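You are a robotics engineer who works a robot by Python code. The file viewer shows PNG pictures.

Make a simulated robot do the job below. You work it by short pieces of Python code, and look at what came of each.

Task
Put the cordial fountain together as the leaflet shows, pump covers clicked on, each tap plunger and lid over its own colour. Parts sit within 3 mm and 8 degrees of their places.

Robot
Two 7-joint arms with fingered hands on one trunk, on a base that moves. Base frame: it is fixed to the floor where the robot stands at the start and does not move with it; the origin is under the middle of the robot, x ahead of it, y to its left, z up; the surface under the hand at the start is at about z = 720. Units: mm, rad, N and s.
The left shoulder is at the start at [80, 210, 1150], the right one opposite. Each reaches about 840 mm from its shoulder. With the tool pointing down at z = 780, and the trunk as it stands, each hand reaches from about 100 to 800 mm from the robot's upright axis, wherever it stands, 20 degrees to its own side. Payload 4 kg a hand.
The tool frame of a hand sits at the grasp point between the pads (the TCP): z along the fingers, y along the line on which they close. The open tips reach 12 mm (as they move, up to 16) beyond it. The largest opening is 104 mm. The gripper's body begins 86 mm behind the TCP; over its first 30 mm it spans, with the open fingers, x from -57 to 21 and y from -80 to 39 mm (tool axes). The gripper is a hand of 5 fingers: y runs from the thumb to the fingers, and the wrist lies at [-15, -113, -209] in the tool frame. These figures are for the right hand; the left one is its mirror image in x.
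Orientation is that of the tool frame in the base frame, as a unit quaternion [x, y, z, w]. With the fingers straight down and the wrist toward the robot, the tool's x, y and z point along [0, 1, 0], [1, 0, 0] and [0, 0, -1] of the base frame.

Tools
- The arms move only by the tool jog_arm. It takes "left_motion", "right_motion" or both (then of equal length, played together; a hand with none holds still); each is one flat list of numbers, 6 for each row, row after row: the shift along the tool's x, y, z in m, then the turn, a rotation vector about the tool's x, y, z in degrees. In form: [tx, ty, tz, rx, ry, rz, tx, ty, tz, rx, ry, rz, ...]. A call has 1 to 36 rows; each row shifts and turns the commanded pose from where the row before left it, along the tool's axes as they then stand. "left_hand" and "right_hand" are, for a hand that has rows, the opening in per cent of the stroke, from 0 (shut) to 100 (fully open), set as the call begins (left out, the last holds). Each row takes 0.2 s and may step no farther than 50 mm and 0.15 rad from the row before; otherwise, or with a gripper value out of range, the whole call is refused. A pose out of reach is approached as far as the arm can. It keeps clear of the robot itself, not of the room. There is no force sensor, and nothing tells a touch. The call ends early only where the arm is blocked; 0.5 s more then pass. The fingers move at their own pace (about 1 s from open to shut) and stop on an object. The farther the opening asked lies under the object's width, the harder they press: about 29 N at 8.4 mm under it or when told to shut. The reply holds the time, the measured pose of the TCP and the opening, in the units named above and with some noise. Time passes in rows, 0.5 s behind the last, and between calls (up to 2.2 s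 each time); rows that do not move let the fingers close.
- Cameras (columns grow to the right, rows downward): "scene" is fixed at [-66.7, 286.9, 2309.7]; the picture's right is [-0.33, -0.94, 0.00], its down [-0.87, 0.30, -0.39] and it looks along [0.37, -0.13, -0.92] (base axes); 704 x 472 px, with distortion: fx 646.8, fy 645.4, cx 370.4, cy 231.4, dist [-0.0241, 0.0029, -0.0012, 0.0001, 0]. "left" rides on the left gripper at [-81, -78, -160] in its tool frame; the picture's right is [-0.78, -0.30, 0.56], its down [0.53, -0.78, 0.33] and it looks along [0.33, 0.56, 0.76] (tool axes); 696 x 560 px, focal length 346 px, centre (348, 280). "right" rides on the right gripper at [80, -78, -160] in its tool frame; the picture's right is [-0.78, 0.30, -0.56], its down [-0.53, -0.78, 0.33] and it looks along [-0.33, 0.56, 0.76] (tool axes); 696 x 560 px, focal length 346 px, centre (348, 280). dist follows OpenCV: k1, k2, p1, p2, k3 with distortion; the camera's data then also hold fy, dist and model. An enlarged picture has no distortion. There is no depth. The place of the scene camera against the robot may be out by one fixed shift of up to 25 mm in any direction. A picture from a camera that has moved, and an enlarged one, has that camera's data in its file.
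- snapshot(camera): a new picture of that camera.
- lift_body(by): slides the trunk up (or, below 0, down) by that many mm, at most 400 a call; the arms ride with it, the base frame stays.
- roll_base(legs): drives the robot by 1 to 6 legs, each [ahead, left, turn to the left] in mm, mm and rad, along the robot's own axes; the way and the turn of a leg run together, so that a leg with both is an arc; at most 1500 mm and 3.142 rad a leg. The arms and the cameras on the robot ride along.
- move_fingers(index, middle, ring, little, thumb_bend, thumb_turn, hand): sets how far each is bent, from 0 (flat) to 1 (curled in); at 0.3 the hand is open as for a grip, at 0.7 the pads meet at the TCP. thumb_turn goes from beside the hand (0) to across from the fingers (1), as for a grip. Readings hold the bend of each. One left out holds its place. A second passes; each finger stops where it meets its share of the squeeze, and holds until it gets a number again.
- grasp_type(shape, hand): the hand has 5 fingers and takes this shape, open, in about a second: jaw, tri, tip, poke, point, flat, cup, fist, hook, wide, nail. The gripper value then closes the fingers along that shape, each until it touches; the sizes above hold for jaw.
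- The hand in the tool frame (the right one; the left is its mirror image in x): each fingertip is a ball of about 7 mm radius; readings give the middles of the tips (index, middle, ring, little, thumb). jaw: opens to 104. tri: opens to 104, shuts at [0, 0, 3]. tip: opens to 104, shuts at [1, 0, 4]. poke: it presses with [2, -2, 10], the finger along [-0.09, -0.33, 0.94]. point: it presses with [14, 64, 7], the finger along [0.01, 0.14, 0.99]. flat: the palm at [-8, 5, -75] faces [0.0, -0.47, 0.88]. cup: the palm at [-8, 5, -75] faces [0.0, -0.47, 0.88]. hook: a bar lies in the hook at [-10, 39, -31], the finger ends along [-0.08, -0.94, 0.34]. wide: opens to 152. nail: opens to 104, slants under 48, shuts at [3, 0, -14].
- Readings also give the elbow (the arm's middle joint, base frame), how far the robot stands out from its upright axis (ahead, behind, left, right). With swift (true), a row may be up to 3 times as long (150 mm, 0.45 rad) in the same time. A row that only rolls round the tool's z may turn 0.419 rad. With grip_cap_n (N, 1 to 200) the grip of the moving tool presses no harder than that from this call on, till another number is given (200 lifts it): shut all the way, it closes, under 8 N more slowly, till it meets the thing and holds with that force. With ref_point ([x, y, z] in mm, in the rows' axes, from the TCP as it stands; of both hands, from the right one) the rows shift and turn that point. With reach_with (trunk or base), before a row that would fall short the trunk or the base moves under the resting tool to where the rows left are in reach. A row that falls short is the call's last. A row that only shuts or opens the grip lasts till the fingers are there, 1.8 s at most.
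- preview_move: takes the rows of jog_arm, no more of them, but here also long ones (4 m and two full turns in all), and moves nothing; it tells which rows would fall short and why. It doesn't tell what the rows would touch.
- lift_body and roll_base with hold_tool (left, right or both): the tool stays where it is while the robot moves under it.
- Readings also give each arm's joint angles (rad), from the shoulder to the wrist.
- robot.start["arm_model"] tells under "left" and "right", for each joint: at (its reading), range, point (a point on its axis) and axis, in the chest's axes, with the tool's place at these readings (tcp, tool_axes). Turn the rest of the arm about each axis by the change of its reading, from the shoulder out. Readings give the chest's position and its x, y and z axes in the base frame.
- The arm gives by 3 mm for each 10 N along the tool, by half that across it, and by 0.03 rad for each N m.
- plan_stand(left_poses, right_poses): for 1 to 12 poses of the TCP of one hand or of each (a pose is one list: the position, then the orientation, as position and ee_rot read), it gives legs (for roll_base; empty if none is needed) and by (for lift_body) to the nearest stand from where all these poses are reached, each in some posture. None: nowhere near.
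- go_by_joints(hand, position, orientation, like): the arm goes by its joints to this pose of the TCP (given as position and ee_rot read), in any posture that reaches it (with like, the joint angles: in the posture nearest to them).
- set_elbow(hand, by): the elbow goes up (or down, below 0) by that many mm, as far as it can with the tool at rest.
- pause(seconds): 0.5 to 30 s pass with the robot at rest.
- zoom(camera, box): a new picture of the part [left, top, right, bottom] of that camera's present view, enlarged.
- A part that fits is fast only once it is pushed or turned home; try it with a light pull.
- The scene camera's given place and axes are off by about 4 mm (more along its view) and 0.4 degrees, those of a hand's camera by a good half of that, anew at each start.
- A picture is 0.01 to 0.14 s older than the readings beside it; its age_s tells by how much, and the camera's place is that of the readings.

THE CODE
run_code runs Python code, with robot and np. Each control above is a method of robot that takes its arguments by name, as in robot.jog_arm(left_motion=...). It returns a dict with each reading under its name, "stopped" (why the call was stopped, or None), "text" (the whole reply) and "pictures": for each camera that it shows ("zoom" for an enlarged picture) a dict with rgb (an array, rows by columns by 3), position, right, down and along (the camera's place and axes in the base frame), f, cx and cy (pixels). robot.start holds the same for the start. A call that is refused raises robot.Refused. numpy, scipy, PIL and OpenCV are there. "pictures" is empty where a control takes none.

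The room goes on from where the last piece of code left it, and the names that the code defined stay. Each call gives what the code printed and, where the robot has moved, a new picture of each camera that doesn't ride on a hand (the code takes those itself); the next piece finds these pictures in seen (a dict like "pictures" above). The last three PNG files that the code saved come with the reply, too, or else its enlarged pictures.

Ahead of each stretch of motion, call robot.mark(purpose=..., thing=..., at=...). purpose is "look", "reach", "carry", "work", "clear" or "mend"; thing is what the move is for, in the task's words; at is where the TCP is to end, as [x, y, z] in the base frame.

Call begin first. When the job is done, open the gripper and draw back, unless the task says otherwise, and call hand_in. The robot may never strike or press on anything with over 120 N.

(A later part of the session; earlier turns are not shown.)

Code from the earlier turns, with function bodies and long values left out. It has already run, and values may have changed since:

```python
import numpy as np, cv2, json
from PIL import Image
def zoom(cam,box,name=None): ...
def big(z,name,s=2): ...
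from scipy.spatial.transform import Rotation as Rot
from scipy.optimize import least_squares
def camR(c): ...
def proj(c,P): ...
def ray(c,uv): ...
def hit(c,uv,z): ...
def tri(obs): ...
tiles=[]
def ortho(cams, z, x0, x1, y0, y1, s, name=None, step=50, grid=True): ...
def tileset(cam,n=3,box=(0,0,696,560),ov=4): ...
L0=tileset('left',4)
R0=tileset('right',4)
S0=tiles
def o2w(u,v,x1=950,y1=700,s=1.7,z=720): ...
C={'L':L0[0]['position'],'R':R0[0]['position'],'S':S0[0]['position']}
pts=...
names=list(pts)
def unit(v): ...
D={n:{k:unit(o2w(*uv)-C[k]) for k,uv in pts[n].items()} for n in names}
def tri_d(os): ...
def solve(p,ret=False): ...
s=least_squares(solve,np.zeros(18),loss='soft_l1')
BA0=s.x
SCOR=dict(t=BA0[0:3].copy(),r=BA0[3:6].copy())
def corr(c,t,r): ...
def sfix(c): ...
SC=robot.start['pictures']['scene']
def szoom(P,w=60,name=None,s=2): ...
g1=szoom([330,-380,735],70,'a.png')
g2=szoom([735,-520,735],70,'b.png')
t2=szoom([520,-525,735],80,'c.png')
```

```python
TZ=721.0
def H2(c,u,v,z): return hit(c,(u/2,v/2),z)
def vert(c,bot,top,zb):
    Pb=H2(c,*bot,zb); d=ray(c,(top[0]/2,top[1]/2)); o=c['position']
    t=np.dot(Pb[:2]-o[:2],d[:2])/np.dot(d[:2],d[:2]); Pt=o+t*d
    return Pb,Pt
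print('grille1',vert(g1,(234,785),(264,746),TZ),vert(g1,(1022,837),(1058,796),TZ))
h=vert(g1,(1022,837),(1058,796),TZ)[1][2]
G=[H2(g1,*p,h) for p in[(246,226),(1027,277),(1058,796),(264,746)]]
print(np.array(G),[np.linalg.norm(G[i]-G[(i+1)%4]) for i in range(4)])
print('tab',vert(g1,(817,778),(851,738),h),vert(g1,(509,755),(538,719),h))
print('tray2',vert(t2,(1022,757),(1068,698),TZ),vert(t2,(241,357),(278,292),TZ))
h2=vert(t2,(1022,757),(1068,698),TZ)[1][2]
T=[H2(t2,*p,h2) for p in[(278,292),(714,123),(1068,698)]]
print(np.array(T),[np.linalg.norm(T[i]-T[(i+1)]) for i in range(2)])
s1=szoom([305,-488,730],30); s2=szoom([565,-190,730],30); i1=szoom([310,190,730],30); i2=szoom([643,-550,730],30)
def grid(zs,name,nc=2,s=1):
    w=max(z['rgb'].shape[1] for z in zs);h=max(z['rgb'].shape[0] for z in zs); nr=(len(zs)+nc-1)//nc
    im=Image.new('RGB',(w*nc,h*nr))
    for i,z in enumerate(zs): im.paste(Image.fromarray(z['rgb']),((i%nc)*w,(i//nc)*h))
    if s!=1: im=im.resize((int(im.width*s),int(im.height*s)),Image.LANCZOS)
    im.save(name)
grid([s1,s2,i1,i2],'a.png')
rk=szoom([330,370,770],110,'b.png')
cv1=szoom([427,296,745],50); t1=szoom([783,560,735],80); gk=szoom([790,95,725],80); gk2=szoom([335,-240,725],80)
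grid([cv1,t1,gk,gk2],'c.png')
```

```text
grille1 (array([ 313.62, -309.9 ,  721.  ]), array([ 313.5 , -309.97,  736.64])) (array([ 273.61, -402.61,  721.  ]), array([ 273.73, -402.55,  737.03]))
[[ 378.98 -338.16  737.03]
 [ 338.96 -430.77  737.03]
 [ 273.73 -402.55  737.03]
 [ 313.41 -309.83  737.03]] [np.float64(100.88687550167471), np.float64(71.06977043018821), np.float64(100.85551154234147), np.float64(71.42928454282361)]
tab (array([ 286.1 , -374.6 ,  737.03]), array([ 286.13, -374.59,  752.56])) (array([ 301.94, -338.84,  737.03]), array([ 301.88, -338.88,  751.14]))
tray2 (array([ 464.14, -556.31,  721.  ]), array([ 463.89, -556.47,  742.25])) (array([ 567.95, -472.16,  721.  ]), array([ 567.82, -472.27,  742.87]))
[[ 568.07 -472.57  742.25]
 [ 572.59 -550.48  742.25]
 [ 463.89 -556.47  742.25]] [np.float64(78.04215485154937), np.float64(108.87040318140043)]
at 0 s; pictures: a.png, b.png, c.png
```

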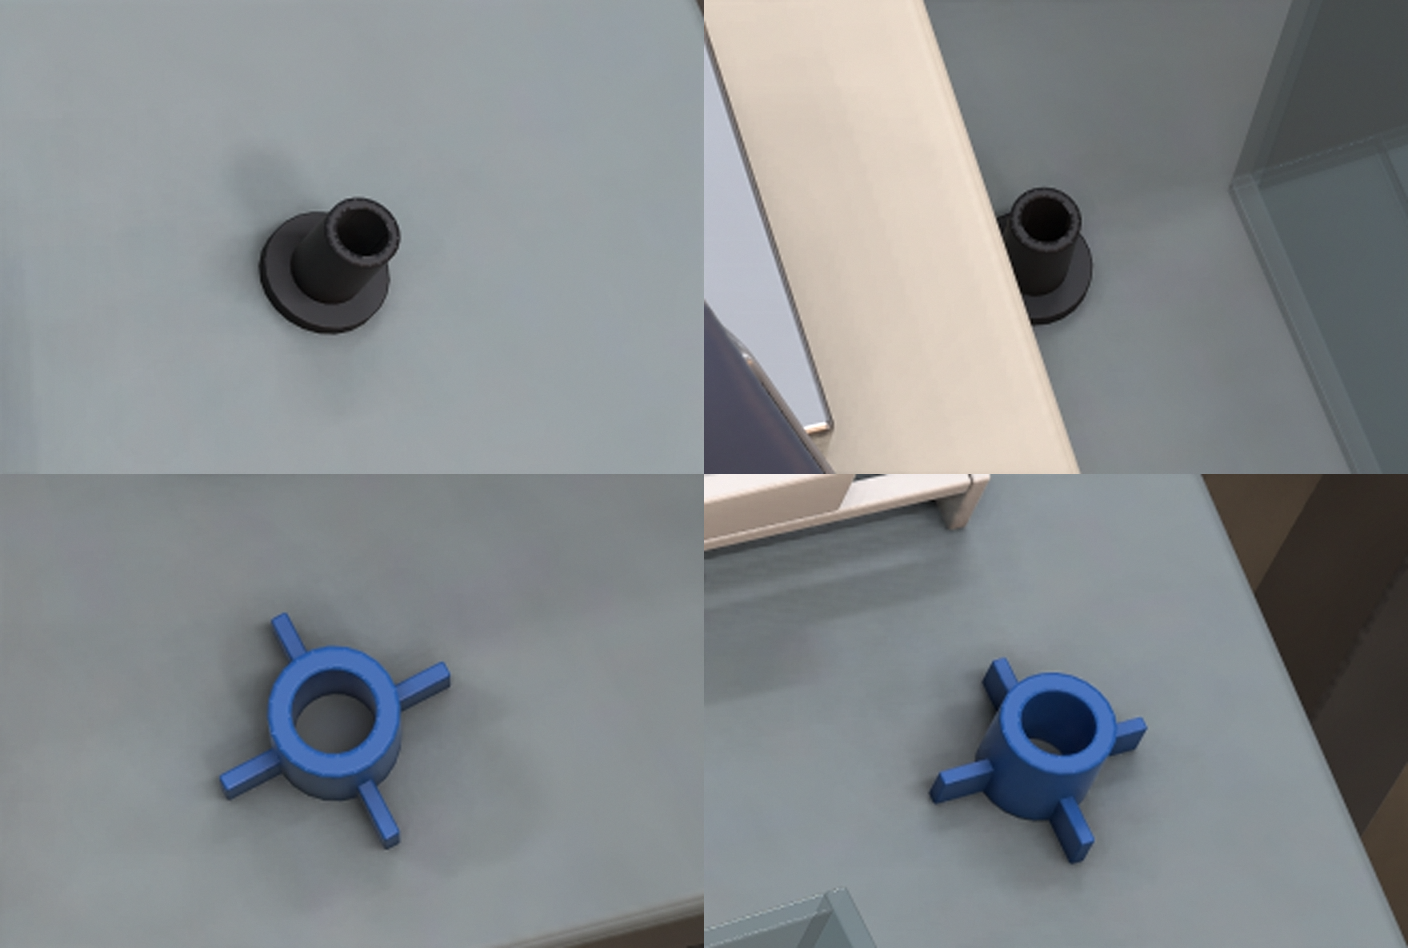

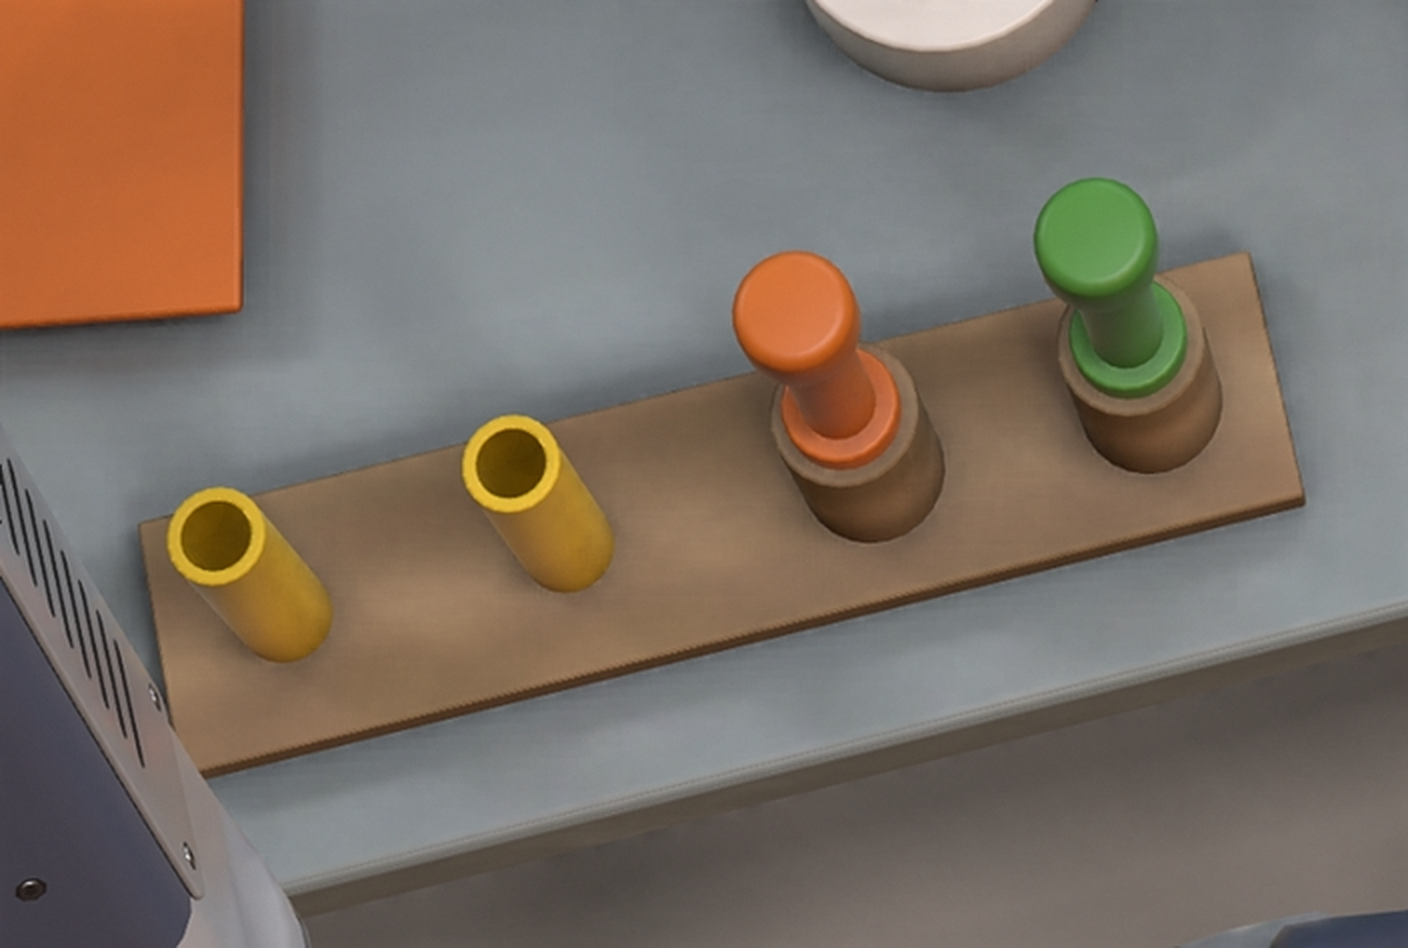

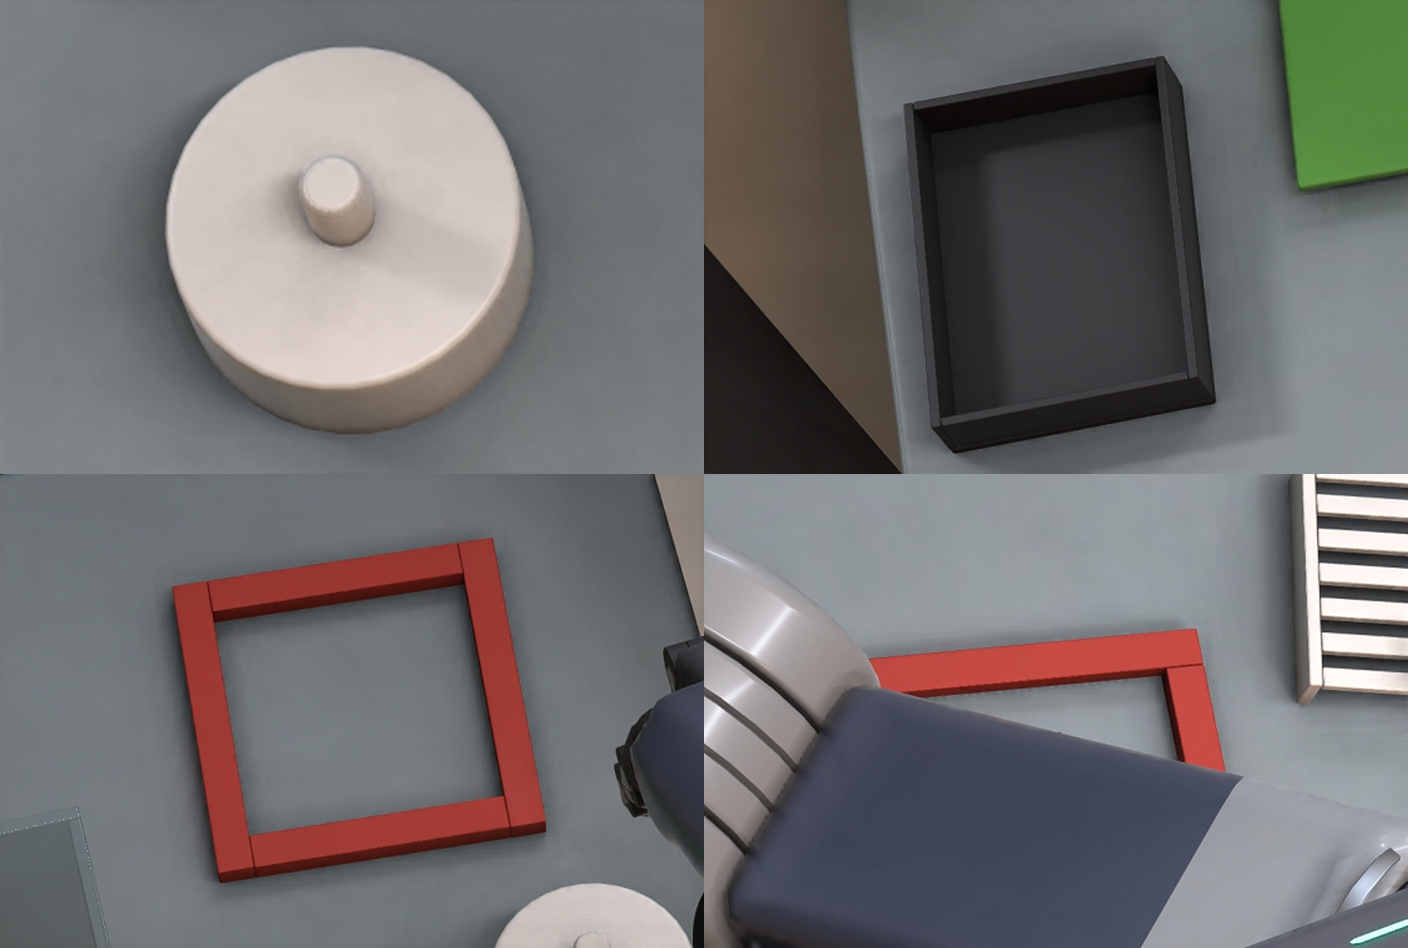

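```python
import time
AM=robot.start['arm_model']
class Arm:
    def __init__(s,m):
        s.q0=np.array(m['at']); s.rng=np.array(m['range']); s.p=np.array(m['point']); s.a=np.array([unit(a) for a in m['axis']])
        s.tcp=np.array(m['tcp']); U,_,Vt=np.linalg.svd(np.array(m['tool_axes']).T); s.R=U@Vt
    def fk(s,q,full=False):
        Rm=np.eye(3); t=np.zeros(3); ps=[];axs=[]
        for i in range(7):
            ps.append(Rm@s.p[i]+t); axs.append(Rm@s.a[i])
            a=s.a[i]; th=q[i]-s.q0[i]; K=np.array([[0,-a[2],a[1]],[a[2],0,-a[0]],[-a[1],a[0],0]])
            Ri=np.eye(3)+np.sin(th)*K+(1-np.cos(th))*K@K
            t=Rm@(s.p[i]-Ri@s.p[i])+t; Rm=Rm@Ri
        P=Rm@s.tcp+t; Rr=Rm@s.R
        return (P,Rr,np.array(ps),np.array(axs)) if full else (P,Rr)
    def ik(s,P,Rm,q,it=60,mid=0.0):
        q=np.array(q,float); lo=s.rng[:,0]+.02; hi=s.rng[:,1]-.02
        for k in range(it):
            p,r,ps,ax=s.fk(q,True)
            e=np.r_[(P-p)/300,Rot.from_matrix(Rm@r.T).as_rotvec()]
            if np.linalg.norm(e)<3e-4 and (mid==0 or k>20): break
            J=np.vstack([np.cross(ax,p-ps).T/300,ax.T]); W=np.ones(7)
            for _ in range(2):
                Jw=J*W; Jp=Jw.T@np.linalg.inv(Jw@Jw.T+1e-3*np.eye(6)); dq=Jp@e
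                if mid: 
                    c=(q-(lo+hi)/2)/((hi-lo)/2); dq=dq+(np.eye(7)-Jp@Jw)@(-mid*c**3)*W
                bad=((q+dq>hi)|(q+dq<lo))&(W>0)
                if not bad.any(): break
                W[bad]=0
            n=np.abs(dq).max()
            if n>.3: dq*=.3/n
            q=np.clip(q+dq,lo,hi)
        p,r=s.fk(q)
        return q,np.linalg.norm(P-p),np.degrees(np.linalg.norm(Rot.from_matrix(Rm@r.T).as_rotvec()))
ARM={h:Arm(AM[h]) for h in('left','right')}
def Rz(d): return Rot.from_euler('z',d,degrees=True).as_matrix()
def Rx(d): return Rot.from_euler('x',d,degrees=True).as_matrix()
def Ry(d): return Rot.from_euler('y',d,degrees=True).as_matrix()
RD=np.array([[0,1,0],[1,0,0],[0,0,-1.]]).T
def TR(yaw,rx=0,ry=0): return Rz(yaw)@RD@Rx(rx)@Ry(ry)   # yaw: direction of the tool's y
def reach(h,P,Rm,base=(0,0,0),cz=1151,q=None):
    Rb=Rz(base[2]); Pc=Rb.T@(np.array(P,float)-np.array([base[0],base[1],cz]))
    q,e,a=ARM[h].ik(Pc,Rb.T@Rm,ARM[h].q0 if q is None else q,mid=.2)
    el=Rb@ARM[h].fk(q,True)[2][3]+np.array([base[0],base[1],cz])
    return q,round(e,1),round(a,1),el.round()
print('grille2',[H2(g2,*p,737) for p in[(900,221),(1078,634),(427,786)]],'tab',[H2(g2,*p,752.3) for p in[(627,648),(890,591),(903,618),(637,678)]])
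def H1(c,u,v,z): return hit(c,(u,v),z)
def vert1(c,b,t,zb): return vert(c,(2*b[0],2*b[1]),(2*t[0],2*t[1]),zb)
print('sleeve1',vert1(s1,(324,274),(363,232),TZ)); print('sleeve2',H1(s2,1046-704,218,745))
print('imp1',H1(i1,334,711-474,737),vert1(i1,(337,737-474),(334,711-474),TZ),'imp2',H1(i2,1058-704,723-474,737),vert1(i2,(1036-704,770-474),(1058-704,723-474),TZ))
print('tray1',vert1(t1,(1216-704,402),(1198-704,376),TZ),[H1(t1,u-704,v,742.3) for u,v in[(904,103),(1164,56),(1198,376),(932,429)]])
print('gask1',vert1(gk,(546,832-474),(545,822-474),TZ),[H1(gk,u,v-474,729) for u,v in[(173,586),(493,538),(545,822),(218,873)]])
b2=szoom([495,-330,780],170,'a.png')
bs=szoom([480,-60,830],200,'b.png')
lf=szoom([700,-200,800],260,'c.png')
```

```text
grille2 [array([ 761.74, -564.31,  737.  ]), array([ 690.88, -557.93,  737.  ]), array([ 698.61, -460.61,  737.  ])] tab [array([ 702.39, -489.26,  752.3 ]), array([ 698.66, -528.02,  752.3 ]), array([ 694.06, -527.81,  752.3 ]), array([ 697.49, -488.49,  752.3 ])]
sleeve1 (array([ 303.12, -485.29,  721.  ]), array([ 303.15, -485.27,  741.74]))
sleeve2 [ 563.06 -185.14  745.  ]
imp1 [308.98 192.24 737.  ] (array([308.39, 192.33, 721.  ]), array([308.4 , 192.37, 739.5 ])) imp2 [ 638.42 -546.28  737.  ] (array([ 637.62, -546.21,  721.  ]), array([ 638.06, -545.85,  737.82]))
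tray1 (array([720.91, 529.22, 721.  ]), array([720.93, 529.15, 741.46])) [array([838.96, 593.78, 742.3 ]), array([828.34, 515.35, 742.3 ]), array([720.51, 529.01, 742.3 ]), array([729.96, 607.57, 742.3 ])]
gask1 (array([730.18,  51.52, 721.  ]), array([730.22,  51.65, 727.83])) [array([848.52, 136.37, 729.  ]), array([831.51,  34.84, 729.  ]), array([729.63,  51.82, 729.  ]), array([746.39, 153.39, 729.  ])]
at 0 s; pictures: a.png, b.png, c.png
```

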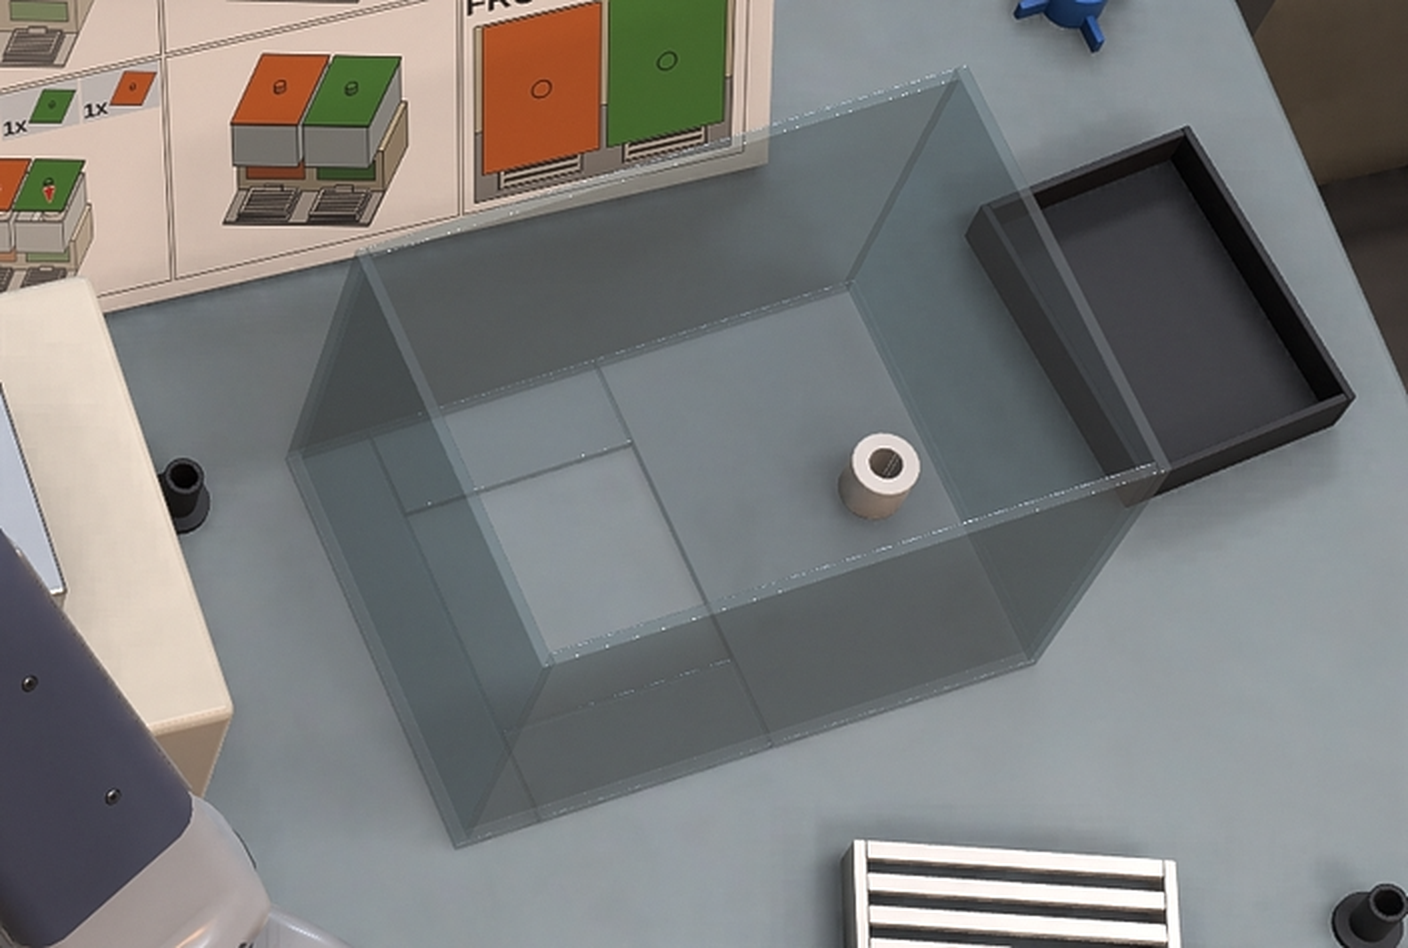

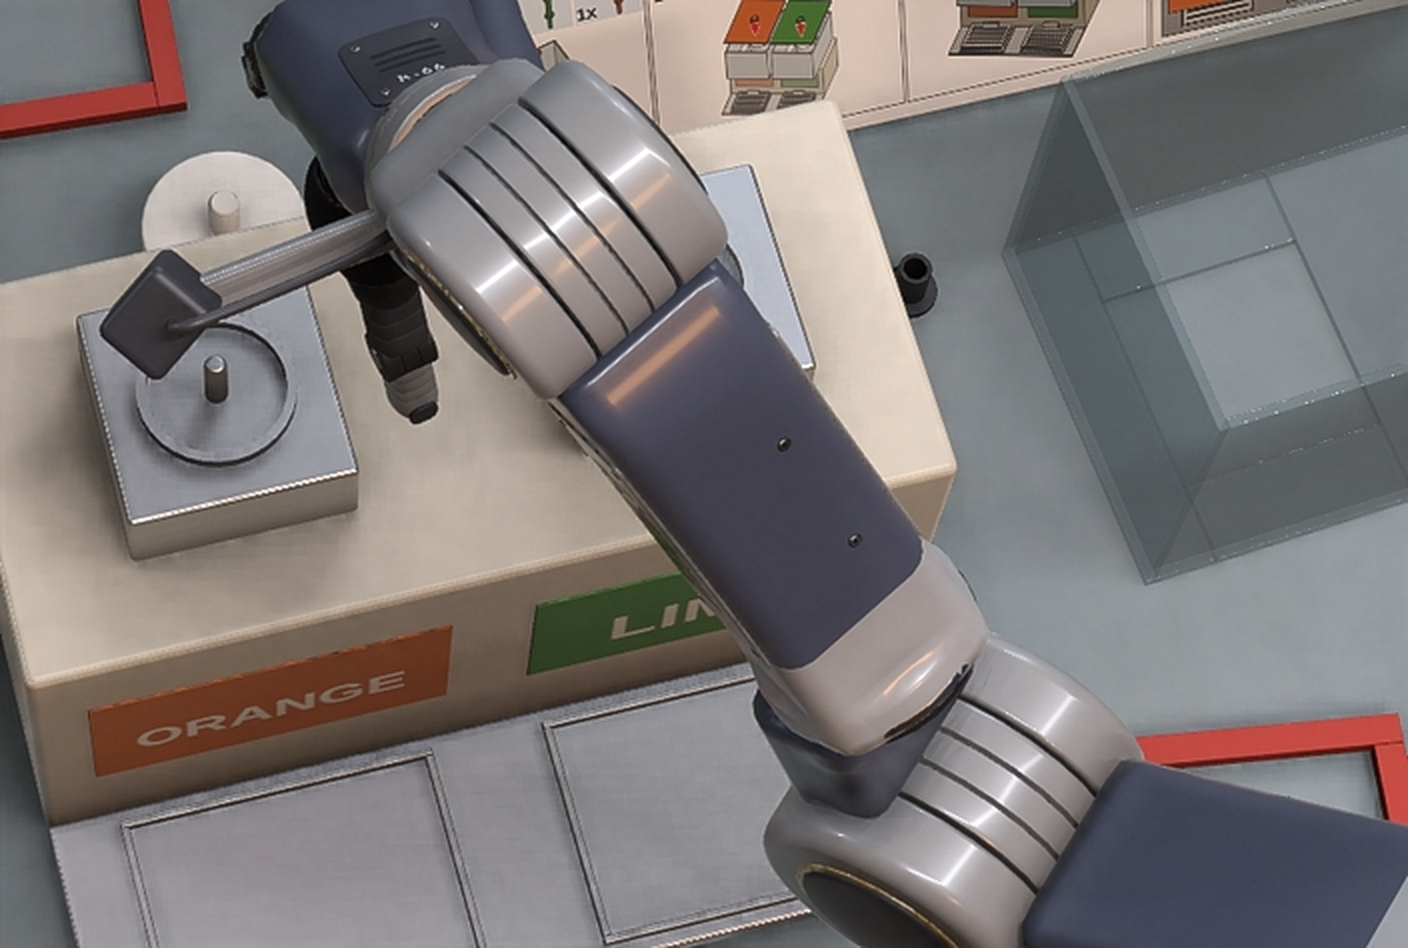

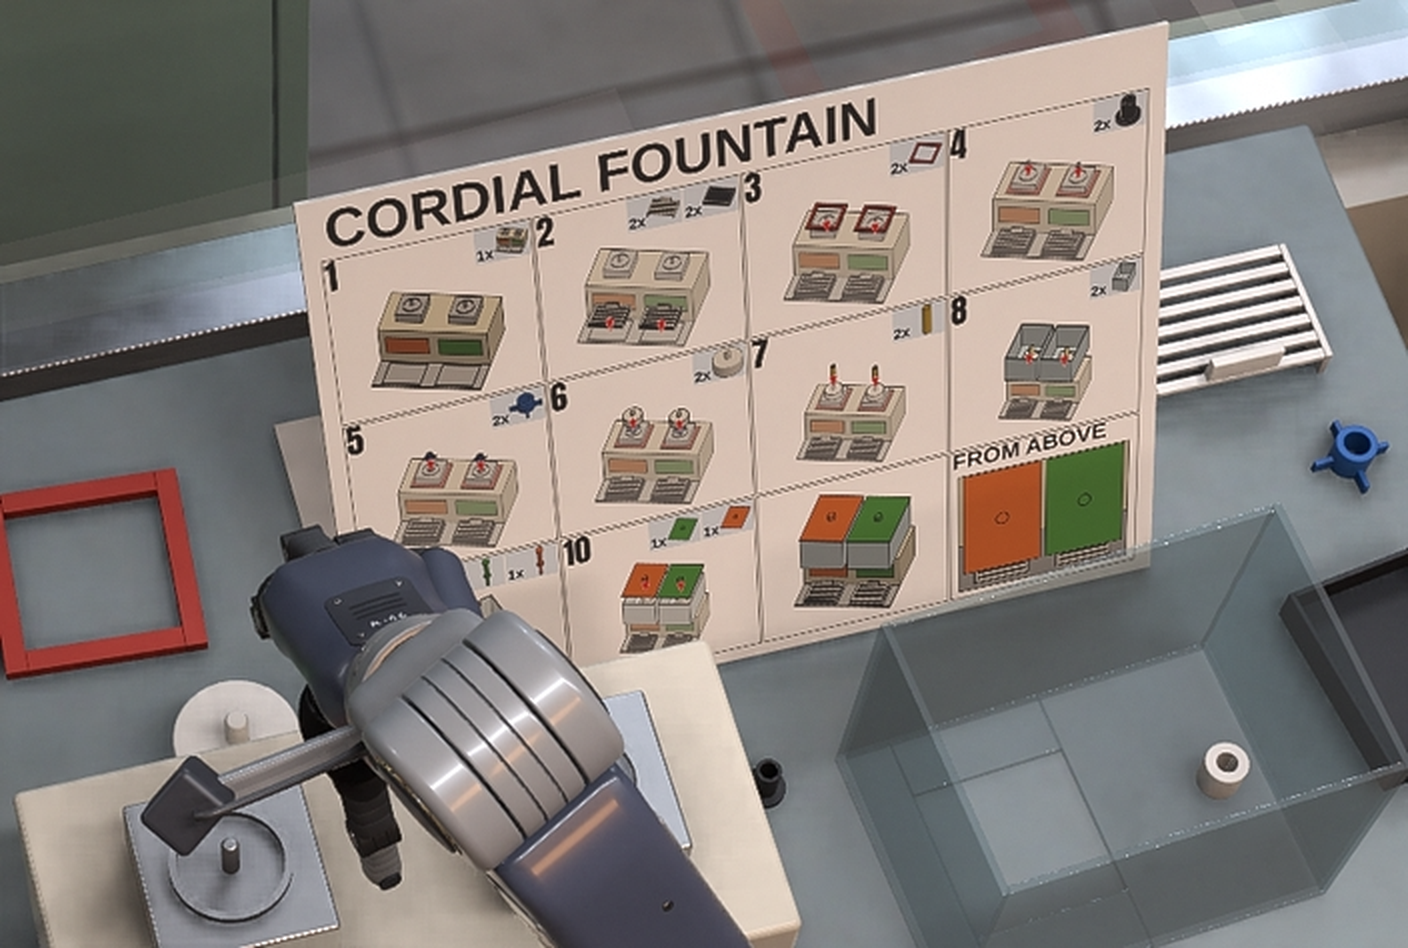

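```python
print('bowl2 corners'); 
for b,t in [((286,460),(355,250)),((457,849),(545,666)),((1035,663),(1170,470))]: print(vert(b2,b,t,TZ))
hb=869
BT=[H2(b2,*p,hb) for p in[(355,250),(967,65),(1170,470),(545,666)]]; print(np.array(BT),[np.linalg.norm(BT[i]-BT[(i+1)%4]) for i in range(4)])
print('hole',[H2(b2,*p,TZ+3) for p in[(407,513),(632,441),(732,660),(505,731)]])
print('spout',vert(b2,(873,488),(886,464),TZ+3))
print('base top',[H2(bs,*p,879) for p in[(25,686),(957,472),(832,99)]],H2(lf,12,795,879))
print('plate',vert(bs,(50,827),(25,686),729))
print('seatL',vert(bs,(134,560),(127,524),879),vert(bs,(358,508),(359,472),879),'pin',vert(bs,(217,394),(216,363),910))
print('leaf bottom',H2(lf,1150,566,TZ),H2(lf,720,662,TZ),'foot',H2(lf,274,425,TZ+2))
# leaflet top corners: same table-y as the bottom ones
u=np.array([np.sin(np.radians(5.2)),np.cos(np.radians(5.2)),0])
Pb=H2(lf,1150,566,TZ); d=ray(lf,(1168/2,22/2)); t=np.dot(Pb-lf['position'],u)/np.dot(d,u); Pt=lf['position']+t*d; print('leaf top right',Pt, H2(lf,294,203,Pt[2]))
for nm,h,P,Rm,base in [('g2 pick','right',(698,-508,750),TR(-4.5),(0,0,0)),('g2 pick','right',(698,-508,750),TR(-4.5),(0,-200,0)),
  ('g2 put','right',(516,-546,753),TR(93),(0,-200,0)),('g2 put','right',(516,-546,753),TR(93),(0,0,0)),
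  ('t2 pick','right',(516,-492,735),TR(3),(0,-200,0)),('t2 put','right',(370,-45,743),TR(85),(0,-200,0)),
  ('g1 pick','left',(296,-356,750),TR(-23),(0,-200,0)),('g1 pick','left',(296,-356,750),TR(-23),(0,-300,0)),('g1 pick','right',(296,-356,750),TR(-23),(0,-200,0)),
  ('g1 put','left',(783,592,753),TR(-97),(60,400,0)),('g1 put','left',(783,592,753),TR(-97),(100,300,20)),('g1 put','left',(783,592,753),TR(83),(60,300,0)),('t1 pick','left',(780,540,735),TR(-7),(60,300,0))]:
    print(nm,h,base,reach(h,P,Rm,base))
```

```text
bowl2 corners
(array([ 566.45, -225.84,  721.  ]), array([ 566.39, -225.91,  869.12]))
(array([ 422.12, -224.04,  721.  ]), array([ 421.7 , -224.44,  869.39]))
(array([ 419.48, -425.9 ,  721.  ]), array([ 418.85, -426.32,  867.7 ]))
[[ 566.44 -225.95  869.  ]
 [ 563.19 -428.72  869.  ]
 [ 418.43 -425.68  869.  ]
 [ 421.83 -224.57  869.  ]] [np.float64(202.79682591697602), np.float64(144.79647947395378), np.float64(201.13679147818866), np.float64(144.62140045228313)]
hole [array([ 534.56, -254.7 ,  724.  ]), array([ 534.07, -334.69,  724.  ]), array([ 451.87, -332.85,  724.  ]), array([ 453.37, -253.82,  724.  ])]
spout (array([ 492.43, -402.01,  724.  ]), array([ 492.57, -401.9 ,  742.1 ]))
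base top [array([465.47, 194.04, 879.  ]), array([ 434.  , -129.58,  879.  ]), array([ 580.75, -142.8 ,  879.  ])] [610.92 180.76 879.  ]
plate (array([465.19, 193.69, 729.  ]), array([465.25, 194.07, 879.61]))
seatL (array([496.32, 145.38, 879.  ]), array([496.58, 146.5 , 911.8 ])) (array([489.14,  67.58, 879.  ]), array([489.13,  67.55, 910.76])) pin (array([531.96, 102.94, 910.  ]), array([531.92, 102.79, 935.55]))
leaf bottom [ 614.72 -421.55  721.  ] [ 636.64 -191.71  721.  ] foot [842.   -22.93 723.  ]
leaf top right [ 761.92 -434.94  981.76] [801.52 -20.53 981.76]
g2 pick right (0, 0, 0) (array([ 0.49,  1.08,  0.27,  0.34,  0.15, -0.82, -0.67]), np.float64(25.6), np.float64(2.8), array([ 307., -326.,  992.]))
g2 pick right (0, -200, 0) (array([ 0.12,  0.87,  0.23,  0.7 , -0.03, -0.93, -0.23]), np.float64(0.0), np.float64(0.0), array([ 295., -432.,  942.]))
g2 put right (0, -200, 0) (array([ 0.63,  0.91, -0.39,  0.67,  0.9 , -1.81, -1.95]), np.float64(0.0), np.float64(0.0), array([ 257., -549.,  951.]))
g2 put right (0, 0, 0) (array([ 1.12,  0.93, -0.81,  0.94,  1.1 , -1.75, -2.03]), np.float64(92.5), np.float64(14.0), array([ 167., -427.,  959.]))
t2 pick right (0, -200, 0) (array([ 0.06,  0.25,  0.29,  1.56,  0.19, -1.22, -0.43]), np.float64(0.0), np.float64(0.0), array([ 136., -409.,  854.]))
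t2 put right (0, -200, 0) (array([-0.53,  0.42, -0.25,  1.39,  0.52, -1.3 , -0.72]), np.float64(0.0), np.float64(0.0), array([ 171., -363.,  867.]))
g1 pick left (0, -200, 0) (array([-0.31,  0.43, -1.17,  1.64, -0.17, -1.51,  1.09]), np.float64(0.1), np.float64(0.0), array([198.,  -9., 874.]))
g1 pick left (0, -300, 0) (array([ 0.59,  0.36, -1.91,  1.94, -0.19, -1.45,  0.99]), np.float64(0.1), np.float64(0.0), array([162., -12., 872.]))
g1 pick right (0, -200, 0) (array([-0.66, -0.48, -0.01,  2.21, -0.57, -1.41,  1.07]), np.float64(0.1), np.float64(0.0), array([ -44., -507.,  892.]))
g1 put left (60, 400, 0) (array([ 0.72,  1.05, -1.33,  1.18,  1.44, -1.12, -1.35]), np.float64(146.9), np.float64(20.2), array([320., 794., 998.]))
g1 put left (100, 300, 20) (array([ 0.52,  1.15, -1.47,  1.23,  1.52, -1.04, -1.4 ]), np.float64(186.6), np.float64(25.3), array([ 263.,  746., 1026.]))
g1 put left (60, 300, 0) (array([ 0.09,  0.98, -0.41,  0.59, -0.3 , -1.43,  1.62]), np.float64(54.5), np.float64(7.2), array([376., 538., 968.]))
t1 pick left (60, 300, 0) (array([ 0.29,  1.01, -0.74,  0.49,  0.69, -0.76, -0.12]), np.float64(0.1), np.float64(0.0), array([371., 592., 978.]))
at 0 s; pictures: none, as the robot has not moved
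```

```python
a=zoom('scene',[330,320,560,472]); a['rgb']=np.clip((a['rgb']/255.)**0.6*255,0,255).astype(np.uint8); big(a,'a.png')
b=zoom('scene',[500,240,704,380]); b['rgb']=np.clip((b['rgb']/255.)**0.6*255,0,255).astype(np.uint8); big(b,'b.png')
c=zoom('scene',[140,360,310,472]); c['rgb']=np.clip((c['rgb']/255.)**0.6*255,0,255).astype(np.uint8); big(c,'c.png')
r=robot.preview_move(right_motion=[-0.3,0,0.1,0,0,0]); print(r['text'])
def quat(Rm): return [float(v) for v in Rot.from_matrix(Rm).as_quat()]
def pose7(P,Rm): return [float(v) for v in P]+quat(Rm)
r=robot.plan_stand(right_poses=[pose7((698,-508,750),TR(-5)),pose7((518,-546,753),TR(93)),pose7((370,-45,743),TR(85))]); print(r['text'])
```

```text
every row is in reach
right fingertips at the last pose, as now bent (base frame): [[572.0, -234.0, 944.0], [573.0, -251.0, 943.0], [573.0, -268.0, 947.0], [571.0, -283.0, 966.0], [455.0, -240.0, 945.0]]
legs: [[150.0, -150.0, 0.0]]
by: 0.0
at 0 s; pictures: scene, a.png, b.png, c.png
```

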